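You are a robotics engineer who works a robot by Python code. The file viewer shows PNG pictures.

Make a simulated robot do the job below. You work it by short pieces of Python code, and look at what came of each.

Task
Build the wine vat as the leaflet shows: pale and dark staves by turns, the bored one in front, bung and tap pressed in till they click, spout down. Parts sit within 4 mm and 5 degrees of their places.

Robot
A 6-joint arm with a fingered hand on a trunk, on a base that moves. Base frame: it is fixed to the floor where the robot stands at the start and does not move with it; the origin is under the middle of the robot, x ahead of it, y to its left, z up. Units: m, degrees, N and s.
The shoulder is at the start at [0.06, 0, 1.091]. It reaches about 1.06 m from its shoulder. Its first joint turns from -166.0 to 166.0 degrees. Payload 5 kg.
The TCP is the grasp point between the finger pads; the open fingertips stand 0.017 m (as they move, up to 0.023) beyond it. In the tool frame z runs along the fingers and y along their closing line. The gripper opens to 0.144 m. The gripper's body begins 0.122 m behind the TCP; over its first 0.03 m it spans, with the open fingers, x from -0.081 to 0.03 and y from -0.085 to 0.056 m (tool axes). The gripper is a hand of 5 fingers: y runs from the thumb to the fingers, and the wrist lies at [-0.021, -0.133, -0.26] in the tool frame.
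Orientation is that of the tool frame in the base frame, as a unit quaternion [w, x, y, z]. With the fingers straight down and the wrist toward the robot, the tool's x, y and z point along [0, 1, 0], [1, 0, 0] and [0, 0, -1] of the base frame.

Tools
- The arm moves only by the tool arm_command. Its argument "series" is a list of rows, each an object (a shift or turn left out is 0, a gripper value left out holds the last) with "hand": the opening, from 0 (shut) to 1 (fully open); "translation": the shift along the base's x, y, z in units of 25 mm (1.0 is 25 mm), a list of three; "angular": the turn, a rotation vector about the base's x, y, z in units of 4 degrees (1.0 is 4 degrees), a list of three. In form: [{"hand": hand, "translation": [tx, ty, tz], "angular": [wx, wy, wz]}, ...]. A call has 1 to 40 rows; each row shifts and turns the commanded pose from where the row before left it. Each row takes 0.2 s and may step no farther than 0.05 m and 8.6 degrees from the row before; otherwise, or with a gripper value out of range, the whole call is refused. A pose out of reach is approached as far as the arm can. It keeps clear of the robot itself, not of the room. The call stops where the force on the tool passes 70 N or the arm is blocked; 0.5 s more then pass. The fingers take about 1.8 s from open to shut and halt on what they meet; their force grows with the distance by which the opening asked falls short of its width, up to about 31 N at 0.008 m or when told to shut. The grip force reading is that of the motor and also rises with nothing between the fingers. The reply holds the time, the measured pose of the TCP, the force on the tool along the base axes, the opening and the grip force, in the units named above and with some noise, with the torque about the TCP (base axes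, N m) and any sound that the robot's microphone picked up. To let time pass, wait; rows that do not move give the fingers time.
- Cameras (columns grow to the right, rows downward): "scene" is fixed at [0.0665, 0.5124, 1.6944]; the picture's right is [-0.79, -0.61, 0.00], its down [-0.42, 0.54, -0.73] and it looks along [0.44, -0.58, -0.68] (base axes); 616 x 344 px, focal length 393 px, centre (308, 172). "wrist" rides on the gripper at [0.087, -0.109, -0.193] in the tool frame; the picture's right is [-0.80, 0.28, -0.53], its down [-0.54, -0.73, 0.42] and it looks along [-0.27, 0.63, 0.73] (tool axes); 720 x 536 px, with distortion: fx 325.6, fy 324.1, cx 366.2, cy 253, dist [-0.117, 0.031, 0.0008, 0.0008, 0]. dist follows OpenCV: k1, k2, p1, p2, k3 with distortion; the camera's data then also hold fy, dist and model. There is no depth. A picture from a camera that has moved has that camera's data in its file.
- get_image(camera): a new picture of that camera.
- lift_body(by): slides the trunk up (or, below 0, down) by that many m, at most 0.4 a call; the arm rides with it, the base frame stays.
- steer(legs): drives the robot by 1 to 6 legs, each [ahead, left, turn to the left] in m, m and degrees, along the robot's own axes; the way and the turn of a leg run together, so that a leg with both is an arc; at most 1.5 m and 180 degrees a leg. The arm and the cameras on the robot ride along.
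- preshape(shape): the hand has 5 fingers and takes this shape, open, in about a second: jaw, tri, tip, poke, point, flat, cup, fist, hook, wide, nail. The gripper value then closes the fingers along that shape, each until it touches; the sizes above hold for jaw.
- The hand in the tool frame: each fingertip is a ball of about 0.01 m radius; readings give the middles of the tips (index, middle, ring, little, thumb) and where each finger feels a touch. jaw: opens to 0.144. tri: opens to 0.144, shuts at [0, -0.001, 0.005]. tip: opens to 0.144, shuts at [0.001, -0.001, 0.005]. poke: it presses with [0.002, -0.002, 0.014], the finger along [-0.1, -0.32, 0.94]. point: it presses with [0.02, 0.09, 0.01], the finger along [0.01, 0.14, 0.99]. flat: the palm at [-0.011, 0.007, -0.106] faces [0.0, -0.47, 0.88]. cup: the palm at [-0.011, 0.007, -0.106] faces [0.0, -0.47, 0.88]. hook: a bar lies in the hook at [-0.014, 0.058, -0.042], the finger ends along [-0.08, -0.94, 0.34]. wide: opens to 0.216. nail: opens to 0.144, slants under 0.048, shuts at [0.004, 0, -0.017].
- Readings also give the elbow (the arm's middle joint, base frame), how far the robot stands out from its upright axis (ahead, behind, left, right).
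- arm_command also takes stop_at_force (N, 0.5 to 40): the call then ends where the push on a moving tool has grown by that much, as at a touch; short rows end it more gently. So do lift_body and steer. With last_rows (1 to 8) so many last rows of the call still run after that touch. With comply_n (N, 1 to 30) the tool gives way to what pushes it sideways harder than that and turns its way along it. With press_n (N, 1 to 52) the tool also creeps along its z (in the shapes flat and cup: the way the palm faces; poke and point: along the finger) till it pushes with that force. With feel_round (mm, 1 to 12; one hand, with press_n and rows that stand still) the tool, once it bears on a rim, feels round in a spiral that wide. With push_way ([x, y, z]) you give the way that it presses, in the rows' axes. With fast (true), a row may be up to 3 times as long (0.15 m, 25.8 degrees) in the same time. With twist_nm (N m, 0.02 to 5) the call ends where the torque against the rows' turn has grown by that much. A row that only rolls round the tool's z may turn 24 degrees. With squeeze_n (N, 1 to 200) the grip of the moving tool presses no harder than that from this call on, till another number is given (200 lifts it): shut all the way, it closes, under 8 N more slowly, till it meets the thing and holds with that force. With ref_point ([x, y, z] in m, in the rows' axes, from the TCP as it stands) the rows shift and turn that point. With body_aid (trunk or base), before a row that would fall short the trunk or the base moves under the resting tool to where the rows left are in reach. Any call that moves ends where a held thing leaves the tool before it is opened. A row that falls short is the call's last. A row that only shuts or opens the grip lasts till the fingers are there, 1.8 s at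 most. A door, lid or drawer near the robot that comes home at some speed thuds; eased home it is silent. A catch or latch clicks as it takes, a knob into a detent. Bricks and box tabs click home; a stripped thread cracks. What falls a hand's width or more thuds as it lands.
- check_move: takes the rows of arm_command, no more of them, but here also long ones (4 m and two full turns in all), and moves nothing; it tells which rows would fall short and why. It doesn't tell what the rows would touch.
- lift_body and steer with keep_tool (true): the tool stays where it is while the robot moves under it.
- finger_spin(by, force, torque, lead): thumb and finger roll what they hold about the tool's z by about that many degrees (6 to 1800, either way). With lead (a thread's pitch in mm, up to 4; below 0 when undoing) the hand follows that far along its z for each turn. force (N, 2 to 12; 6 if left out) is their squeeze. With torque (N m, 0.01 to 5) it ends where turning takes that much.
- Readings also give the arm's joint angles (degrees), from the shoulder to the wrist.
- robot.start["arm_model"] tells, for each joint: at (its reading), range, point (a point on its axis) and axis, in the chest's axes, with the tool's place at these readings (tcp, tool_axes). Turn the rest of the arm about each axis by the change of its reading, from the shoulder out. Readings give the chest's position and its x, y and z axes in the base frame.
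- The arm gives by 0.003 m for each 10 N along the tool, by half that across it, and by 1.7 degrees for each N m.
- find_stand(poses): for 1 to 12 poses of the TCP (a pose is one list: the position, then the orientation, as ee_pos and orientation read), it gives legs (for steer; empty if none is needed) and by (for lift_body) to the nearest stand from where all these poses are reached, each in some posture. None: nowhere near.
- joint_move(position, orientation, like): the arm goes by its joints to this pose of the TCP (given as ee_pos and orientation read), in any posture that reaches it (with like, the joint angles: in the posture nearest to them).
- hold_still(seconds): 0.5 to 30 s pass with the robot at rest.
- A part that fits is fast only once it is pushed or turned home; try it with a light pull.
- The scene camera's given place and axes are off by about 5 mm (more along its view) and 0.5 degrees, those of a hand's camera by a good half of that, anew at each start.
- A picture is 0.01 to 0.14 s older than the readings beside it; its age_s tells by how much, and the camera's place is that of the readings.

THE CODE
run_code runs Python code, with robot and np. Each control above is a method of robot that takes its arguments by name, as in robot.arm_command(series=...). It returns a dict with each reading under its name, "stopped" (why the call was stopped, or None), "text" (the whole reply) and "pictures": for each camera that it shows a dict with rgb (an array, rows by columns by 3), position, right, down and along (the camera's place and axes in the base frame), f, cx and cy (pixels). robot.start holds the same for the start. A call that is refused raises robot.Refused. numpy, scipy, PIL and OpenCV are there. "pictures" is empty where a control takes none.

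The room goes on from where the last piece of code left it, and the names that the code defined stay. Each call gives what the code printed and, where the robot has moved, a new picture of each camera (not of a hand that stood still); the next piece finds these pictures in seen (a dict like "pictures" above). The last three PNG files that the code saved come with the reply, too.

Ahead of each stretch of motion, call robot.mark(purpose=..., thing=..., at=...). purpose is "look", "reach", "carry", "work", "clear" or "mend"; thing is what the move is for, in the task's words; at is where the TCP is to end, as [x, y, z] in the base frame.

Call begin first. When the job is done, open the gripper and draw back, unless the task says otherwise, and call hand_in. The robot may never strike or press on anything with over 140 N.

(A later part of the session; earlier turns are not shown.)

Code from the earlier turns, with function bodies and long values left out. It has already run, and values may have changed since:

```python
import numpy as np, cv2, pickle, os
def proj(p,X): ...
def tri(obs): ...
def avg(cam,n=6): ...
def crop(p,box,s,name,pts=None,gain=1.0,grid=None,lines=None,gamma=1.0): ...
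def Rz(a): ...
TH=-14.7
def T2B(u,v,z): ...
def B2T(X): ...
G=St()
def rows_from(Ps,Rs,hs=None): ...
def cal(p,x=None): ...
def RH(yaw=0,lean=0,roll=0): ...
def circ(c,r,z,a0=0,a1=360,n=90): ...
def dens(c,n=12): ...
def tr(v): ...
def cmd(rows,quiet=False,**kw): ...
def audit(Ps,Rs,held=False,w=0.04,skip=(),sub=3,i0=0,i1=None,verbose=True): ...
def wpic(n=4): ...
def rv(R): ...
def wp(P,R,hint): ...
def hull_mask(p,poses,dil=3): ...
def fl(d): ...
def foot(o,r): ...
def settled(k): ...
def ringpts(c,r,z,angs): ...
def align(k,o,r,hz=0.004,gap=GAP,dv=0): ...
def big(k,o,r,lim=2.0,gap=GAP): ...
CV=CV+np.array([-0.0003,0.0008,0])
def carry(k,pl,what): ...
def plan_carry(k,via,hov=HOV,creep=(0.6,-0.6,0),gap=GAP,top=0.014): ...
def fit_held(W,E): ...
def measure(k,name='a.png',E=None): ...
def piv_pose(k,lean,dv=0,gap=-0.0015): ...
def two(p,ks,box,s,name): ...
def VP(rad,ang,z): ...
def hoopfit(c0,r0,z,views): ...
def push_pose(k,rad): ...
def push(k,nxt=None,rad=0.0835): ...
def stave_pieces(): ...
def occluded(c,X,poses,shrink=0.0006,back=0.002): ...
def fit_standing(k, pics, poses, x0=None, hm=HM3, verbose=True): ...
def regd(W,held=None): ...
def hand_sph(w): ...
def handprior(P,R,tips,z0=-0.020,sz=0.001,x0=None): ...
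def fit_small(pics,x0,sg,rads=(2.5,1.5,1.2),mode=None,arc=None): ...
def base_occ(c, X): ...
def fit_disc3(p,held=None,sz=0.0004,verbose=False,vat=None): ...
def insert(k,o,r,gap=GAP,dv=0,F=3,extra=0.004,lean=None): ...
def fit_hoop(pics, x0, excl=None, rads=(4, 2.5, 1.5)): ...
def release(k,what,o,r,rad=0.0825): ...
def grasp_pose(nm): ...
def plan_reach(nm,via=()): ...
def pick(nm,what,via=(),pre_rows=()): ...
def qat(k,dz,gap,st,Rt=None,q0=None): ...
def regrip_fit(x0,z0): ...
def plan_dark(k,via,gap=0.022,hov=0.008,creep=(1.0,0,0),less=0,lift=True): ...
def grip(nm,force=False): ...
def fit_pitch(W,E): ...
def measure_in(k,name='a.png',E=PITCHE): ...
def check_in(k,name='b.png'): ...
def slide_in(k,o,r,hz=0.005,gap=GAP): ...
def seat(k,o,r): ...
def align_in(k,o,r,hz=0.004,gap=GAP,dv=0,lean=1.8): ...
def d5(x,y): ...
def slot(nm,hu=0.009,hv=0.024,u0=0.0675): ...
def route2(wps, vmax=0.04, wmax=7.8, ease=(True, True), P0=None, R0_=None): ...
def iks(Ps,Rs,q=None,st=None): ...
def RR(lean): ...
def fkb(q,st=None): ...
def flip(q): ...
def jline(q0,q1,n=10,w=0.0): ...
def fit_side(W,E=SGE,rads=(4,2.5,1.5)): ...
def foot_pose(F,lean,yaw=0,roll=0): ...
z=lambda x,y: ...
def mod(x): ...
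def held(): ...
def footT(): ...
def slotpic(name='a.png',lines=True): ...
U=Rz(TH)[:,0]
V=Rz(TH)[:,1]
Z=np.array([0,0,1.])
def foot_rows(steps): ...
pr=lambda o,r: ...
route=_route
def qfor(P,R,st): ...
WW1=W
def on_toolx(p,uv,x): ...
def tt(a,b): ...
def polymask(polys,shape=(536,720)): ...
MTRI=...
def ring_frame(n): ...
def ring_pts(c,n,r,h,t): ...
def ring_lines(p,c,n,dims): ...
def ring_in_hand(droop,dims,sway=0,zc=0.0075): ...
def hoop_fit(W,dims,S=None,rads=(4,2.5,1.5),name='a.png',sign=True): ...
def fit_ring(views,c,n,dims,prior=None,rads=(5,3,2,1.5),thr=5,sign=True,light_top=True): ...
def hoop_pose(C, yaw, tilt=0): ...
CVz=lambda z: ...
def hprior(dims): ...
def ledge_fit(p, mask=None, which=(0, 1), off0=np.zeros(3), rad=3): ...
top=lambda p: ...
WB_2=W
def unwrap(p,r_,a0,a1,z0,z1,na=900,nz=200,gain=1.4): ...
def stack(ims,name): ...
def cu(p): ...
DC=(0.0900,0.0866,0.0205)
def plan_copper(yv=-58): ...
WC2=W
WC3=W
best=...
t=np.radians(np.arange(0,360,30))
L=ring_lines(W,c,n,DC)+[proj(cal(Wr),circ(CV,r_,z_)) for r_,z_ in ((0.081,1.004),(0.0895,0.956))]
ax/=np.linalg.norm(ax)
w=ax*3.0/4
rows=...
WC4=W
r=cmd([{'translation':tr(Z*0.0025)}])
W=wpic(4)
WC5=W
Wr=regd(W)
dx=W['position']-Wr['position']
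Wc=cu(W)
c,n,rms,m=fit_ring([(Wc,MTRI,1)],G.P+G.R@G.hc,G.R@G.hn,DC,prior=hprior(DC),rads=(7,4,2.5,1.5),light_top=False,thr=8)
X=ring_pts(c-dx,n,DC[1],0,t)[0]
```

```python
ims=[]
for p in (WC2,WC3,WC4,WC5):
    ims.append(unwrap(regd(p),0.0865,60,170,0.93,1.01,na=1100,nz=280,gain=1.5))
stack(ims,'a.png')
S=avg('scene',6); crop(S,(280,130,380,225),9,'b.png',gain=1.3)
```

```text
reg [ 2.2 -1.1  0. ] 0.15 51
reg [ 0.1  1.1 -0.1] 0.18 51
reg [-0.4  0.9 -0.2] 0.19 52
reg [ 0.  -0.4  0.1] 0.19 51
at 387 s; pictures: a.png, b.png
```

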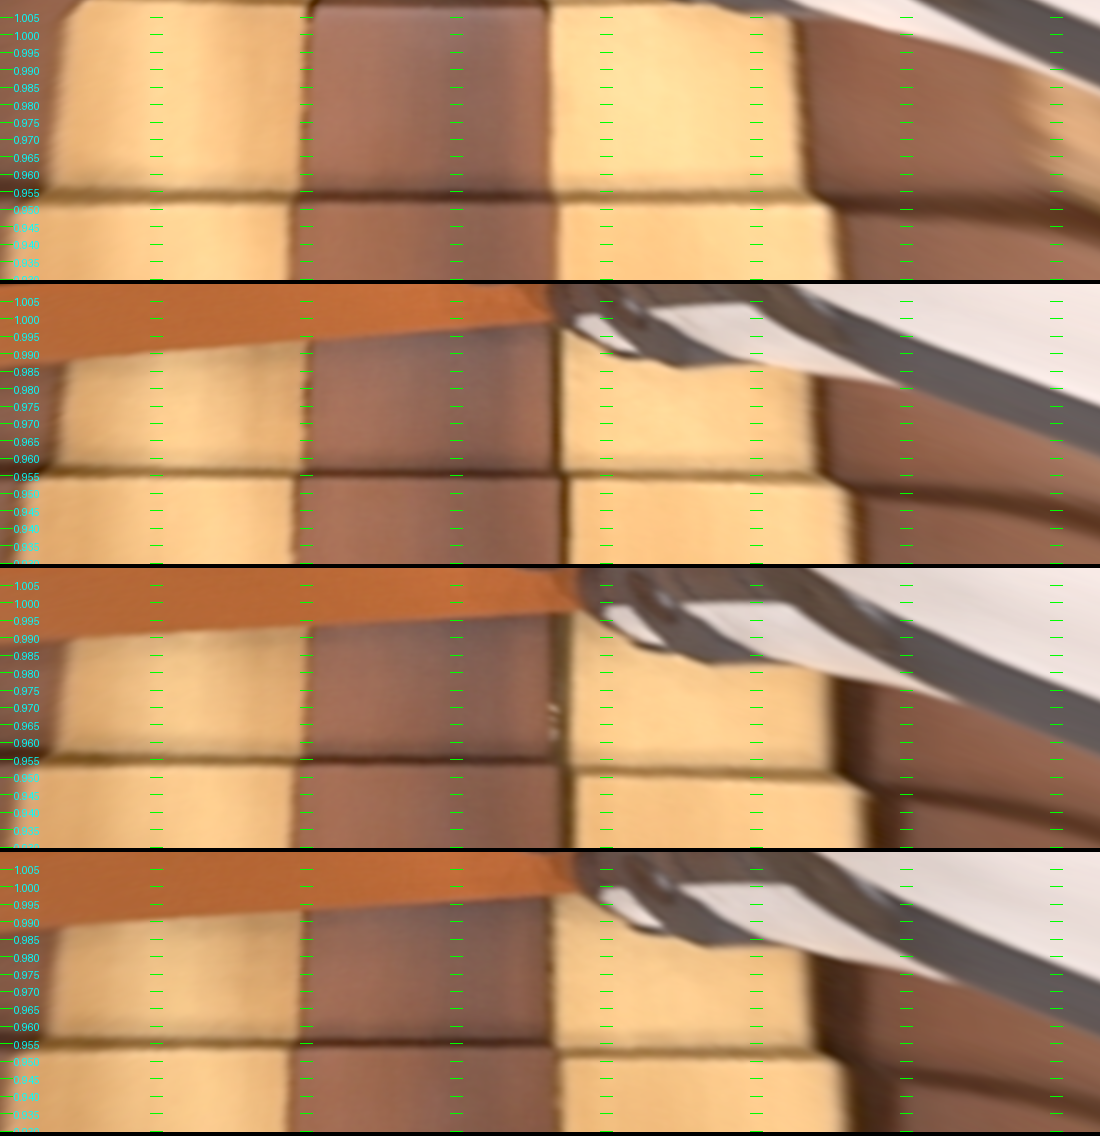

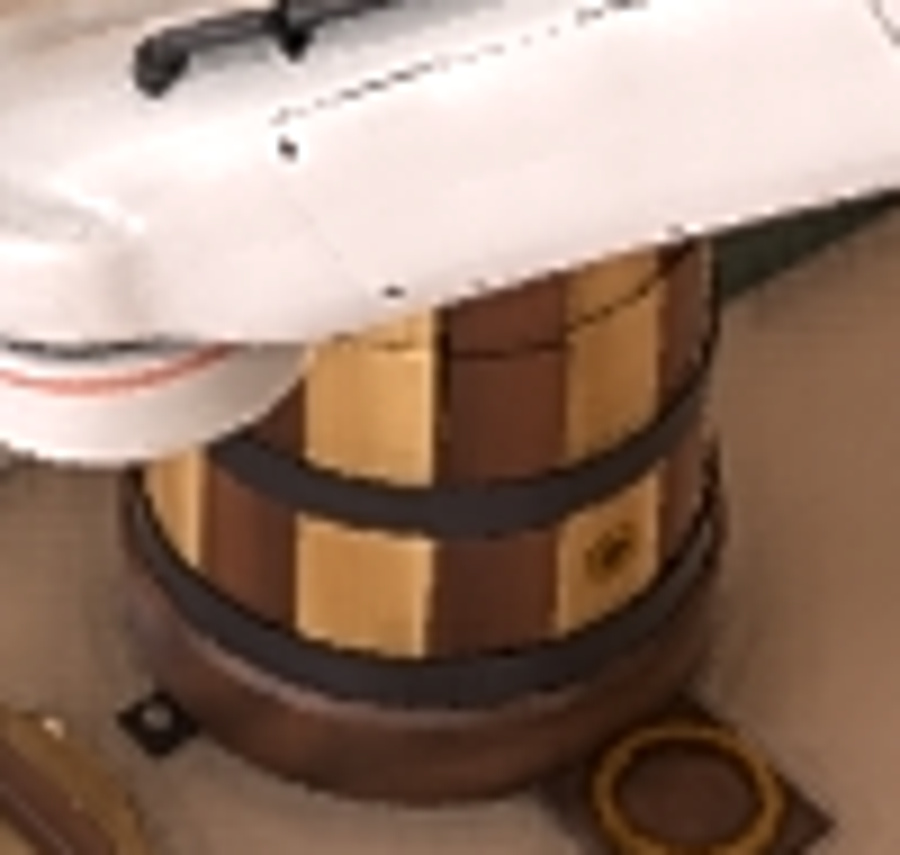

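```python
def cu_state(name='a.png'):
    global dx,c,n
    W=wpic(4); Wr=regd(W); dx=W['position']-Wr['position']; Wc=cu(W)
    c,n,rms,m=fit_ring([(Wc,MTRI,1)],G.P+G.R@G.hc,G.R@G.hn,DC,prior=hprior(DC),rads=(7,4,2.5,1.5),light_top=False,thr=8)
    G.hc=G.R.T@(c-G.P); G.hn=G.R.T@n
    print(B2T(c-dx).round(4),np.degrees(Rz(-TH)@n)[:2].round(1),round(rms,2),m,(G.hc*1e3).round(1))
    for x in ring_pts(c-dx,n,DC[1],0,np.radians(np.arange(0,360,30)))[0]: a=B2T(x)-B2T(CVz(0)); print('%.0f: r %.1f z %.1f'%(np.degrees(np.arctan2(a[1],a[0])),np.hypot(*a[:2])*1e3,(x[2]-1.004)*1e3),end=' | ')
    crop(W,(220,170,420,400),5,name,gain=1.4,gamma=0.75); stack([unwrap(Wr,0.0865,60,170,0.93,1.01,na=1100,nz=280,gain=1.5)],'b.png'); return W
G.hc=G.R.T@(c-G.P); G.hn=G.R.T@n
r=cmd([{'translation':tr(Z*0.0035)},{'translation':tr(Z*0.001-V*0.0015-U*0.0005)}]); print(r['fingertips'],r.get('touch'))
WC6=cu_state()
```

```text
t 387.2 stop None T [-0.048   0.078   1.0231] F [-1.0, 0.6, -2.0]  M [0.23, 0.05, 0.01] w 0.0002 ff 31.3 q [-7, -12, 0, 138, -94, 77, 101]
   err mm [-0.2 -0.3 -0.5] deg [ 0.04 -0.   -0.05] rows 2
[[0.0099, 0.0085, 0.0064], [-0.0112, 0.0109, 0.0049], [-0.0353, -0.0073, -0.093], [-0.0523, -0.008, -0.0999], [-0.0023, -0.008, 0.0029]] [[0.0115, 0.0046, 0.0022], [-0.0132, 0.0054, 0.0023], None, None, [-0.0023, -0.0008, 0.0057]]
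reg [-0.5 -0.9  0.2] 0.29 52
[-0.0018  0.0014  1.005 ] [3. 1.] 0.69 73 [-2.7 74.6 53.9]
16: r 86.9 z -3.7 | 45: r 87.5 z -3.2 | 75: r 88.0 z -1.6 | 104: r 88.0 z 0.7 | 134: r 87.6 z 3.1 | 164: r 86.9 z 4.9 | -166: r 86.1 z 5.7 | -136: r 85.5 z 5.2 | -105: r 85.2 z 3.6 | -75: r 85.2 z 1.2 | -45: r 85.6 z -1.1 | -14: r 86.2 z -2.9 |
at 387 s; pictures: scene, wrist, a.png, b.png
```

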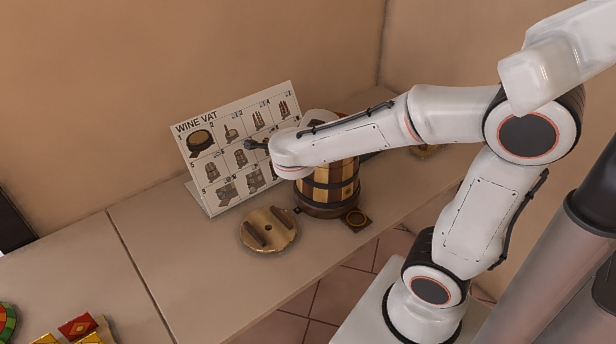

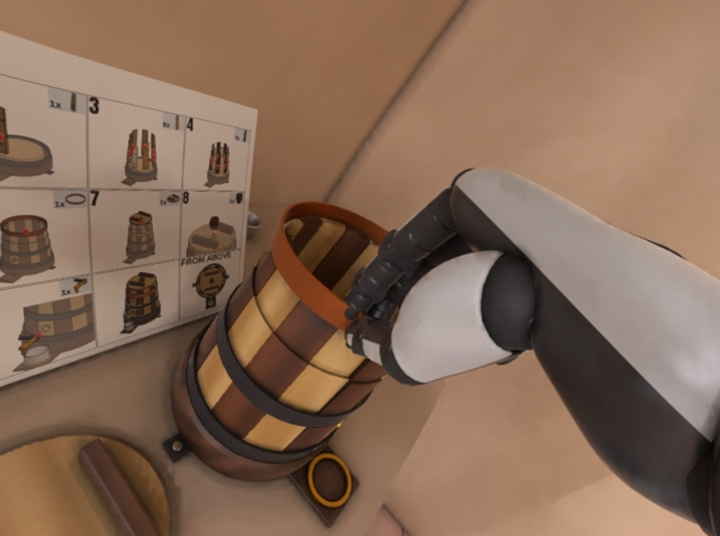

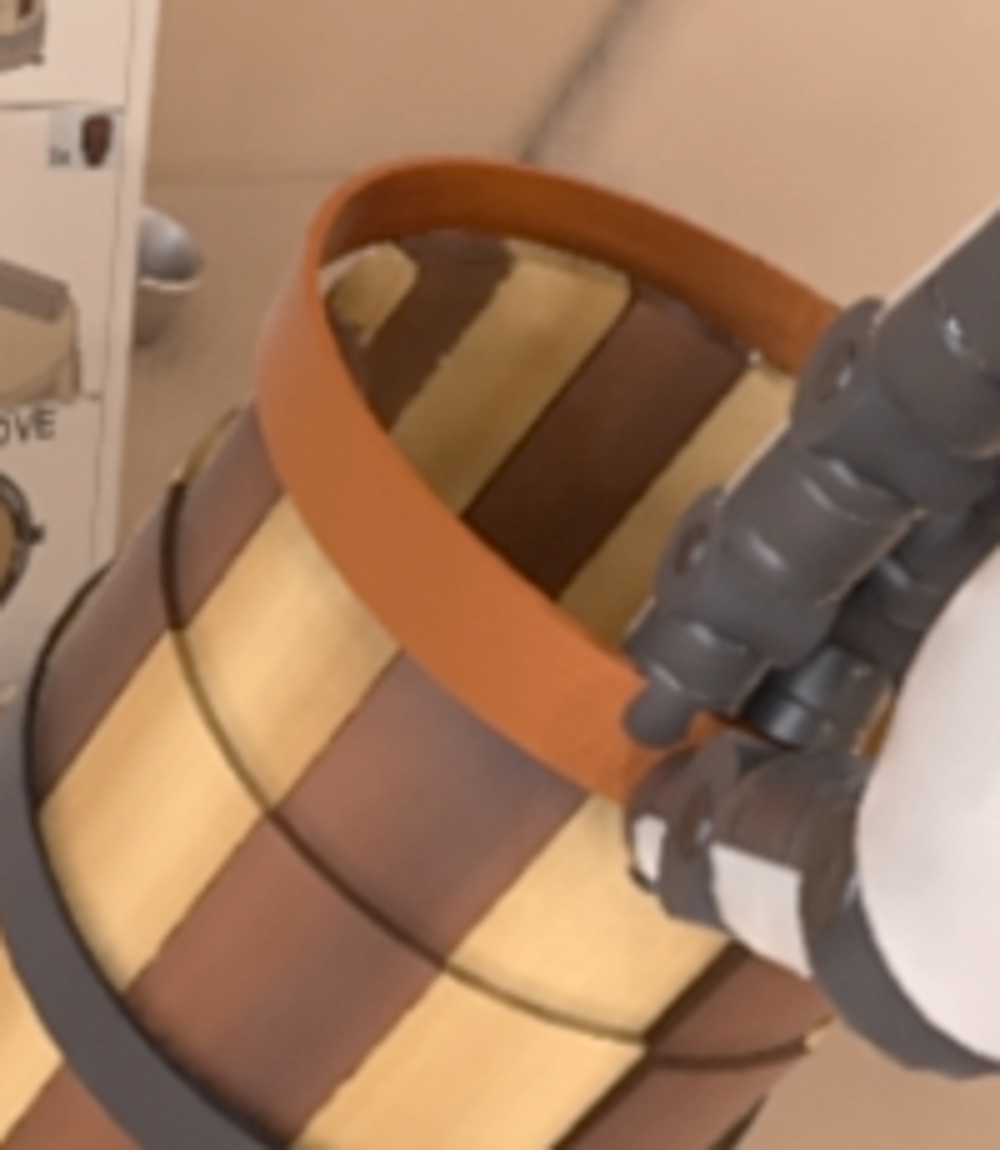

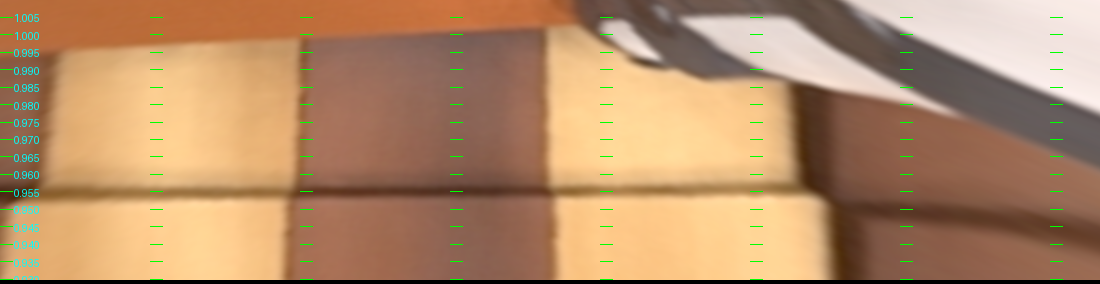

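```python
ax=np.cross(n,Z); ax/=np.linalg.norm(ax)
r=cmd([{'translation':tr(-Z*0.0025-V*0.001),'angular':(ax*1.5/4).tolist()},{},{'hand':0.16}]); print(r['fingertips'],r.get('touch'))
W=wpic(5); WC7=W; Wr=regd(W)
crop(W,(160,170,420,480),4,'a.png',gain=1.4,gamma=0.75,lines=[proj(cal(Wr),circ(CV,0.09,z_)) for z_ in (0.955,0.9755)])
stack([unwrap(Wr,0.0897,50,175,0.93,1.01,na=1100,nz=280,gain=1.5),unwrap(regd(WC2),0.0897,50,175,0.93,1.01,na=1100,nz=280,gain=1.5)],'b.png')
```

```text
t 389.1 stop None T [-0.0479  0.0772  1.0199] F [0.9, 0.6, -0.3] [0.23, -0.46, -1.0] M [0.01, 0.0, 0.03] w 0.0243 ff 0.0 q [-7, -12, 0, 140, -95, 76, 104]
   err mm [ 0.2  0.1 -0.7] deg [ 0.01 -0.06 -0.01] rows 3
[[0.0121, 0.0218, 0.0062], [-0.0128, 0.0219, 0.0055], [-0.0352, -0.0098, -0.0815], [-0.0519, -0.0108, -0.0897], [-0.0006, -0.0234, 0.0044]] None
reg [-0.9 -0.6  0.1] 0.28 52
reg [ 2.2 -1.1  0. ] 0.15 51
at 389 s; pictures: scene, wrist, a.png, b.png
```

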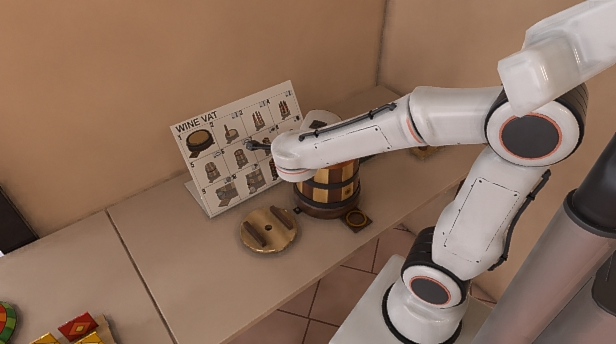

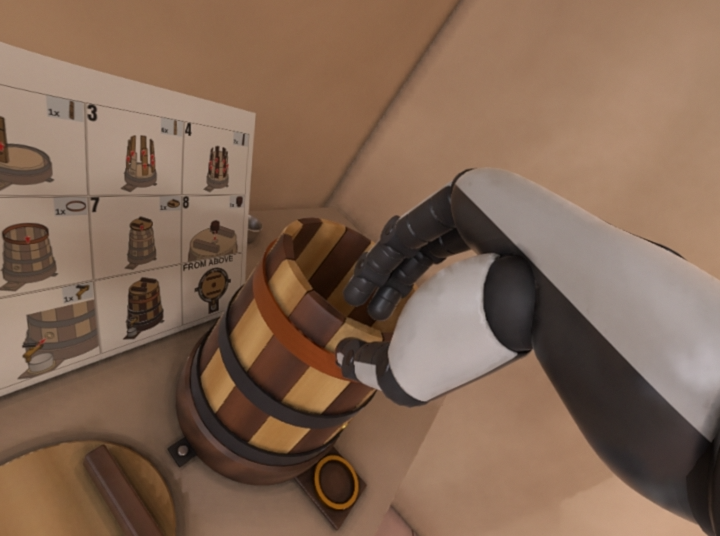

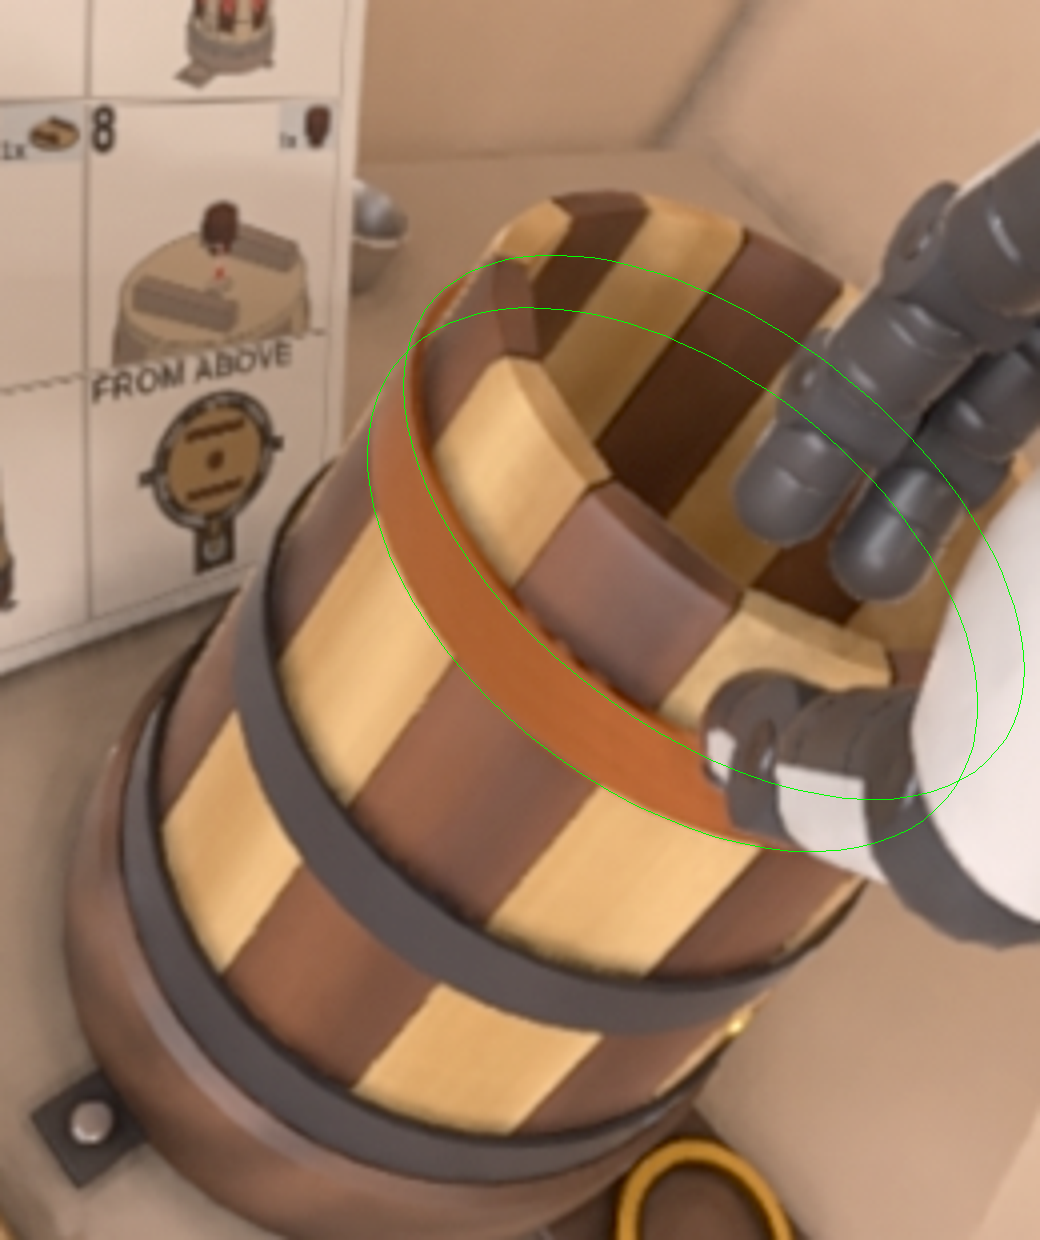

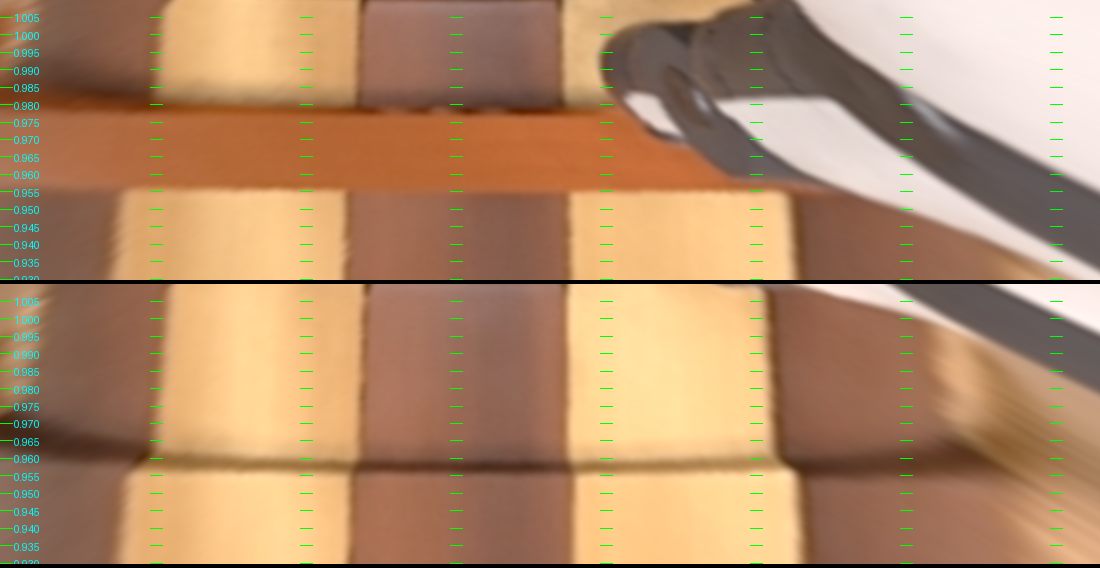

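```python
crop(WW1,(230,280,380,440),7,'a.png',gain=1.2,grid=10)
crop(WB_2,(110,190,250,300),8,'b.png',gain=1.4,gamma=0.8,grid=10)
crop(WC7,(0,420,200,536),6,'c.png',gain=1.4,gamma=0.8,grid=10)
```

```text
at 389 s; pictures: a.png, b.png, c.png
```

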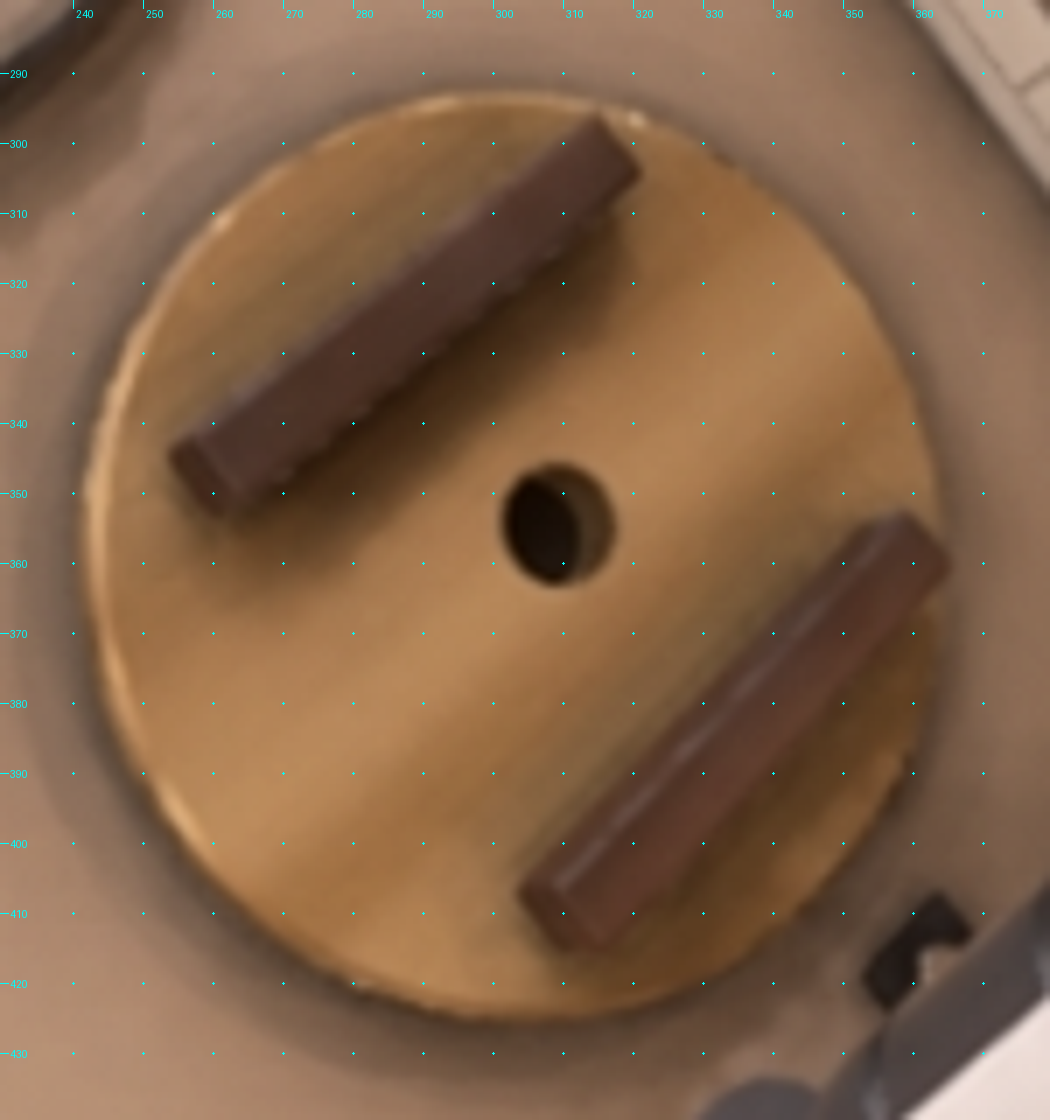

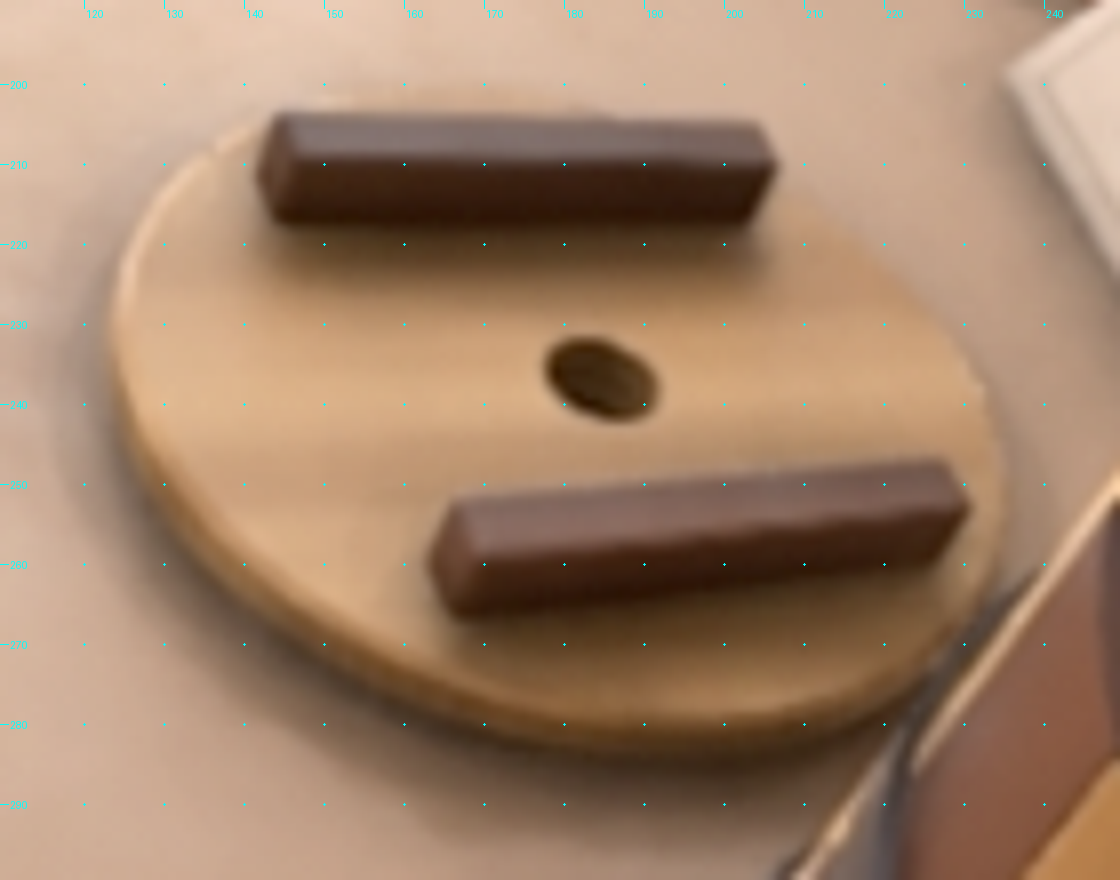

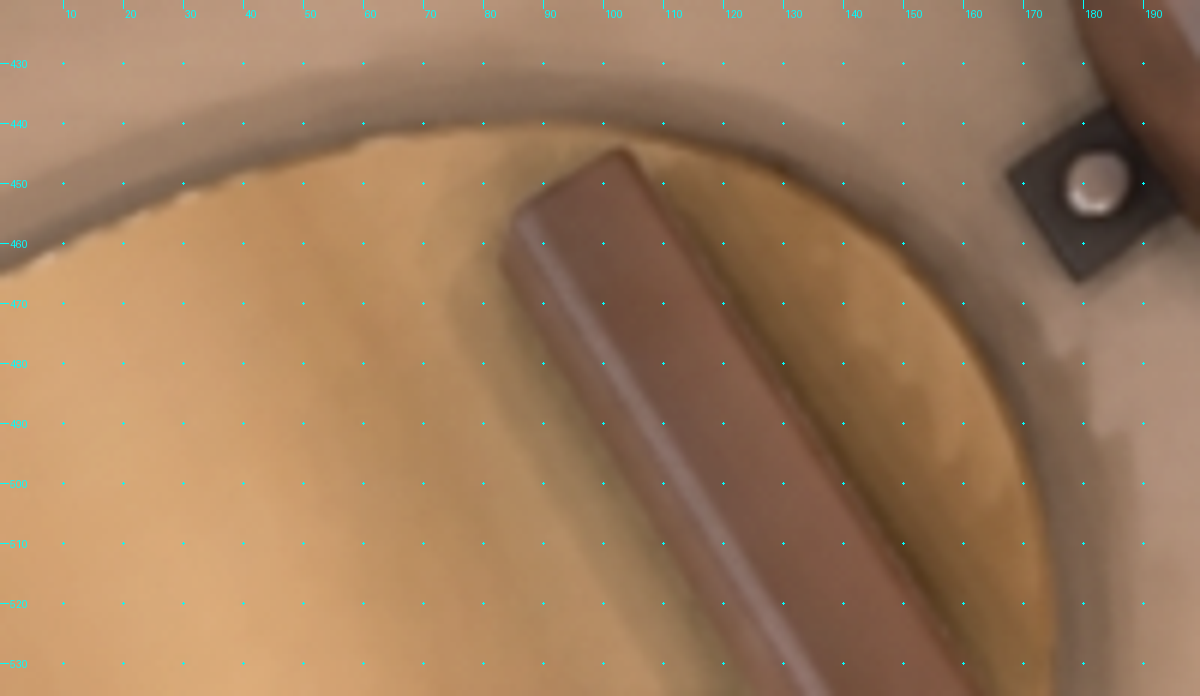

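```python
A=cal(WW1); B=cal(regd(WB_2)); Cc=cal(regd(WC7))
pts={'L bl':((314.7,295.8),(204,204.5)),'L br':((321,304),(206.7,209.7)),'L fl':((256.7,341.3),(144.5,203.5)),'L fr':((263.5,351),(147.5,210)),
'R bl':((358.7,352.3),(227.3,246.7)),'R br':((365.5,360.5),(230.7,252.7)),'R fl':((308,406.5),(166.3,251.5)),'R fr':((315.5,415),(170,259.5)),'hole':((309.3,354.5),(184.7,236.8))}
LP={}
for k,(a,b) in pts.items():
    X,e=tri([(A,np.array(a)),(B,np.array(b))]); LP[k]=X; print(k,B2T(X).round(4),e)
for k,cpt in (('R bl',(85.5,455.5)),('R br',(103.5,443.5))):
    X,e=tri([(A,np.array(pts[k][0])),(B,np.array(pts[k][1])),(Cc,np.array(cpt))]); print(k,B2T(X).round(4),e)
h=LP['hole']
for p,nm,box,s in ((WW1,'a.png',(230,280,380,440),7),(regd(WB_2),'b.png',(110,190,250,300),8)):
    crop(p,box,s,nm,gain=1.3,gamma=0.8,lines=[proj(cal(p),circ(h,r_,z_)) for r_,z_ in ((0.084,h[2]),(0.084,h[2]-0.008),(0.011,h[2]))])
```

```text
reg [ 0.6  0.9 -0.2] 0.27 54
reg [-0.9 -0.6  0.1] 0.28 52
L bl [0.0329 0.29   0.7991] [array([ 0.2, -0.1]), array([-0.2,  0. ])]
L br [0.0325 0.2764 0.8   ] [array([ 0.1, -0. ]), array([-0.1,  0. ])]
L fl [-0.0635  0.2864  0.7979] [array([ 0.2, -0.1]), array([-0.2,  0. ])]
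L fr [-0.0632  0.2728  0.7977] [array([ 0.5, -0.3]), array([-0.5,  0. ])]
R bl [0.0366 0.1946 0.7974] [array([ 0.3, -0.2]), array([-0.3,  0.1])]
R br [0.0361 0.1807 0.7989] [array([ 0.2, -0.1]), array([-0.2,  0. ])]
R fl [-0.0606  0.191   0.7979] [array([ 0.5, -0.3]), array([-0.5,  0.1])]
R fr [-0.0594  0.1774  0.7968] [array([ 0.4, -0.2]), array([-0.4,  0.1])]
hole [-0.0137  0.2335  0.7803] [array([ 0.1, -0.1]), array([-0.1,  0. ])]
R bl [0.0359 0.1942 0.7981] [array([0.5, 0.3]), array([-0.4,  0. ]), array([-0.8, -0.1])]
R br [0.0363 0.1805 0.7991] [array([ 0.4, -0. ]), array([0. , 0.1]), array([-0.4,  0.8])]
reg [ 0.6  0.9 -0.2] 0.27 54
at 389 s; pictures: a.png, b.png
```

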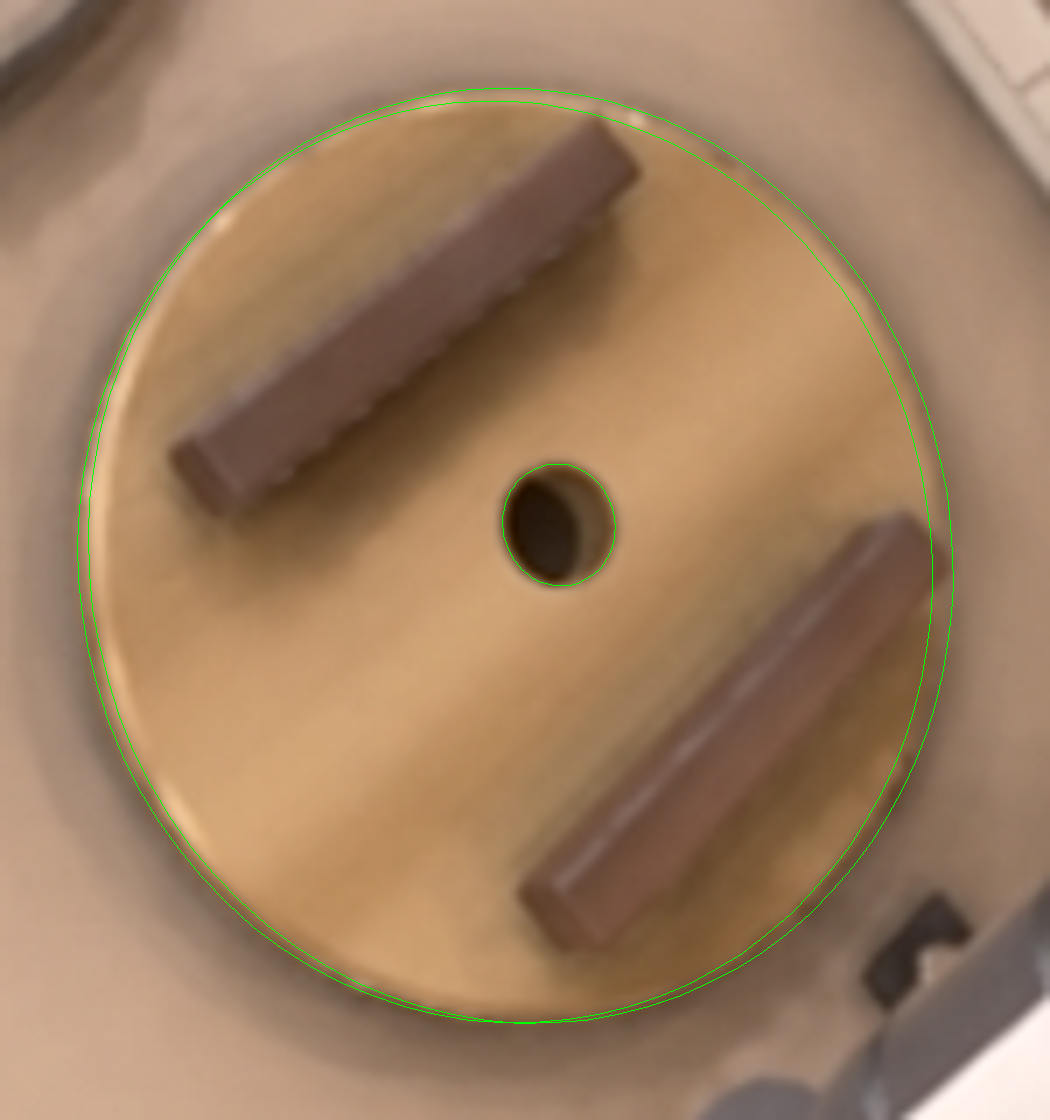

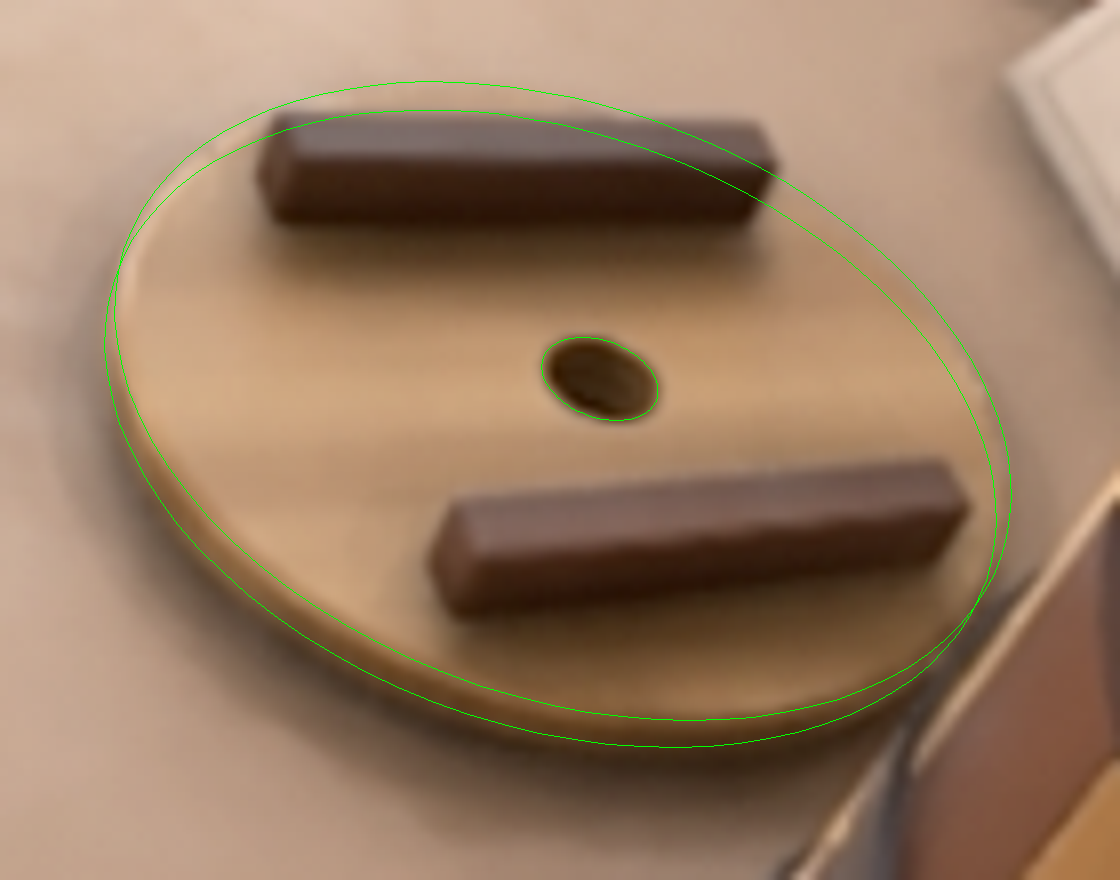

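```python
LC=T2B(-0.0137,0.2335,0.780); YL=-87.9
Rh=RH(YL); Pg=LC+Z*0.0185-Rh[:,1]*(-0.001)
pl=route([(T2B(-0.048,0.10,1.052),-61,-20,0),(T2B(-0.03,0.21,1.035),-78,-7,0),(T2B(-0.016,0.245,0.93),YL,0,0),(Pg+Z*0.03,YL,0,0)])
Q=iks(pl[0],pl[1]); print(Q[::3].round(),len(pl[0])); audit(pl[0],pl[1],w=0.13,skip=('lid',),i0=3)
robot.mark(purpose='reach',thing='lid',at=Pg.tolist())
hs=[None]+list(np.clip(np.linspace(0.0,1.3,len(pl[0])-1),0.16,0.93))
r=cmd(rows_from(pl[0],pl[1],hs)); assert not r['stopped']; G.yaw=YL; print(r['fingertips'])
W=wpic(5); WL0=W
def lid_lines(p,C,R):
    # C: centre of the top face ; R columns: along battens, across, up
    L=[circ(np.zeros(3),0.083,-0.002),circ(np.zeros(3),0.011,0)]
    for s in (1,-1):
        L.append(np.array([[a*0.048,s*0.0477+b*0.007,0.018] for a,b in ((1,1),(1,-1),(-1,-1),(-1,1),(1,1))]))
    return [proj(cal(p),C+dens(l)@R.T if len(l)<10 else C+l@R.T) for l in L]
RL=Rz(TH+2.1)
crop(W,(220,200,500,470),4,'a.png',gain=1.3,lines=lid_lines(W,LC,RL))
S=avg('scene',5); SL0=S; crop(S,(280,100,380,225),8,'b.png',gain=1.3)
```

```text
[[ -7. -12.   0. 140. -95.  76. 103.   0.]
 [-11.  -7.   0. 124. -81.  89.  86.   0.]
 [-14.   9.   0. 106. -69. 100.  91.   0.]
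 [-13.  20.   0. 108. -60.  88. 107.   0.]
 [-12.  26.   0. 111. -59.  78. 115.   0.]] 13
clear: 58 62 49 44 45 54 54 58 56 48 42 38
margin min 10.0 minJ5 78.0 max dq [3. 6. 0. 7. 5. 6. 9.] end [-12.  26.   0. 111. -59.  78. 115.]
t 392.0 stop None T [-0.0142  0.2322  0.8288] F [0.1, 0.4, 0.4]  M [-0.02, 0.0, 0.01] w 0.1327 ff 0.1 q [-12, 26, 0, 111, -59, 78, 115]
   err mm [-0.6 -0.1  0.3] deg [ 0.01 -0.05 -0.04] rows 12
[[0.0128, 0.0756, 0.0066], [-0.0122, 0.0773, 0.0058], [-0.0351, -0.0101, -0.0793], [-0.0517, -0.0114, -0.0875], [-0.0002, -0.0772, 0.0039]]
at 392 s; pictures: scene, wrist, a.png, b.png
```

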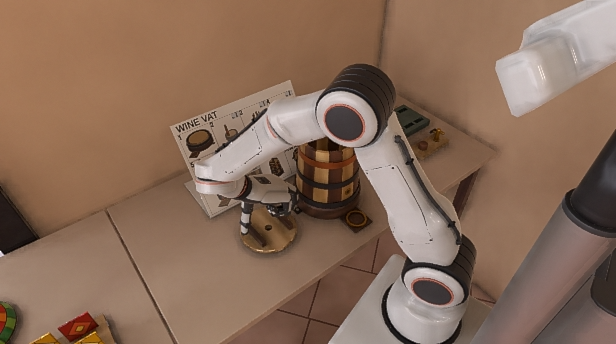

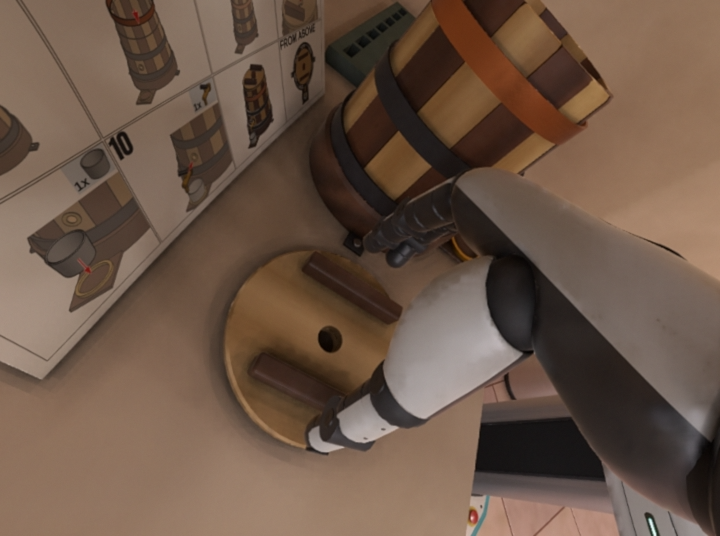

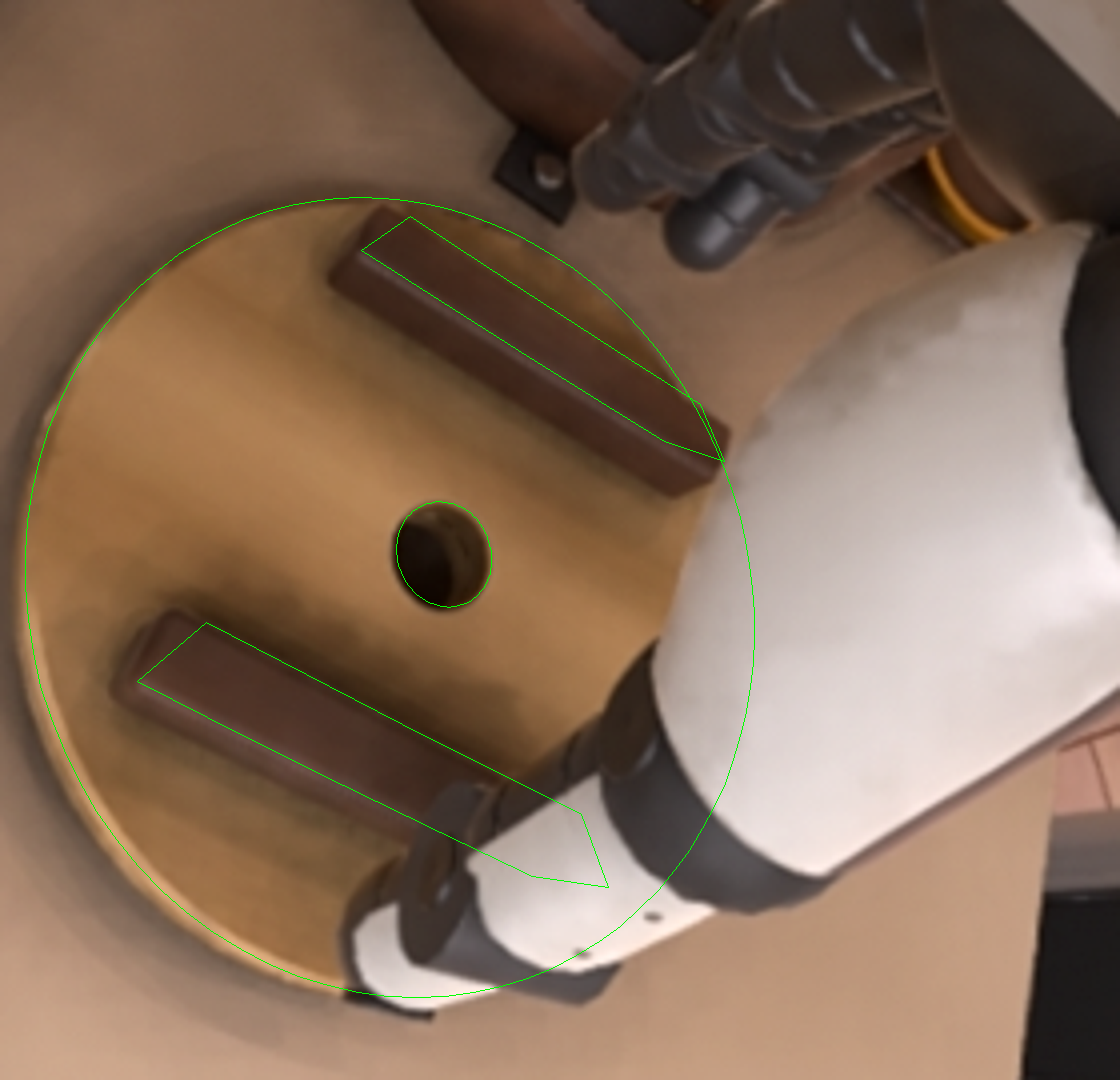

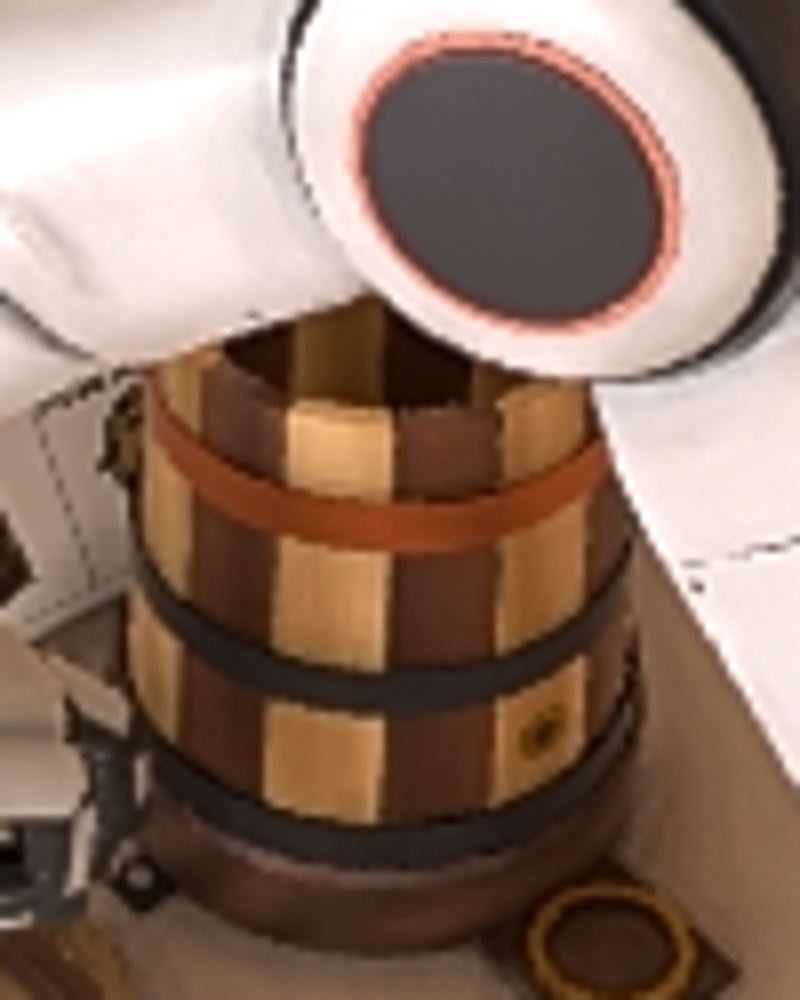

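```python
d=Pg-G.P
r=cmd([{'translation':tr(d*f),'hand':0.86} for f in (0.25,0.25,0.2,0.15,0.1,0.05)],stop_at_force=3); print(r['fingertips'],r.get('touch'))
r=cmd([{'hand':0.6},{}],squeeze_n=25); print(r['fingertips'],r.get('touch'))
G.lc=G.R.T@(LC-G.P); G.lR=G.R.T@RL
robot.mark(purpose='carry',thing='lid',at=CVz(1.032).tolist())
r=cmd([{'translation':tr(Z*d)} for d in (0.003,0.007,0.008,0.004)]+[{},{}]); print(r['fingertips'],r.get('touch'))
W=wpic(5); WL1=W
def lid_lines(p,C,R):
    L=[circ(np.zeros(3),0.083,-0.002),circ(np.zeros(3),0.011,0)]
    for s in (1,-1):
        c_=np.array([[a*0.048,s*0.0477+b*0.007,0.018] for a,b in ((1,1),(1,-1),(-1,-1),(-1,1),(1,1))]); L.append(np.concatenate([np.linspace(c_[i],c_[i+1],6) for i in range(4)]))
    return [proj(cal(p),C+l@R.T) for l in L]
crop(W,(220,190,500,470),4,'a.png',gain=1.3,lines=lid_lines(W,G.P+G.R@G.lc,G.R@G.lR))
```

```text
t 393.7 stop None T [-0.013   0.2324  0.7982] F [0.6, -0.3, -0.4]  M [0.01, -0.04, 0.03] w 0.1244 ff 0.0 q [-12, 30, 0, 110, -59, 74, 119]
   err mm [ 0.6 -0.3 -0.3] deg [-0.05 -0.02 -0.02] rows 6
[[0.0114, 0.0715, 0.0053], [-0.0123, 0.072, 0.0054], [-0.0349, -0.0093, -0.0781], [-0.0509, -0.012, -0.0882], [0.0, -0.0742, 0.0042]] None
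t 395.2 stop None T [-0.0126  0.2323  0.798 ] F [0.2, -1.4, -0.2] [0.12, 0.45, -0.14] M [0.03, -0.01, 0.05] w 0.1065 ff 25.1 q [-12, 30, 0, 110, -59, 74, 119]
   err mm [ 0.4 -0.2 -0.2] deg [-0.03 -0.02 -0.01] rows 2
[[0.0121, 0.0636, 0.0065], [-0.013, 0.0632, 0.006], [-0.0352, -0.0091, -0.0874], [-0.0513, -0.0093, -0.0964], [0.0, -0.0648, 0.0031]] [[0.0118, 0.0558, 0.0062], [-0.0125, 0.0566, 0.0064], None, None, [-0.0001, -0.0562, 0.0043]]
t 396.6 stop None T [-0.0122  0.2325  0.8203] F [-0.2, -0.2, -1.9] [0.41, -0.23, -2.82] M [-0.02, -0.02, -0.01] w 0.1065 ff 25.5 q [-12, 27, 0, 110, -59, 77, 116]
   err mm [0.4 0.1 0.3] deg [-0.   -0.02  0.01] rows 6
[[0.0121, 0.0636, 0.0065], [-0.0123, 0.0628, 0.0058], [-0.0349, -0.007, -0.0926], [-0.0521, -0.0077, -0.1005], [0.0, -0.0648, 0.0031]] [[0.0117, 0.0561, 0.0054], [-0.0123, 0.0558, 0.0062], None, None, [-0.0001, -0.0558, 0.0037]]
at 397 s; pictures: scene, wrist, a.png
```

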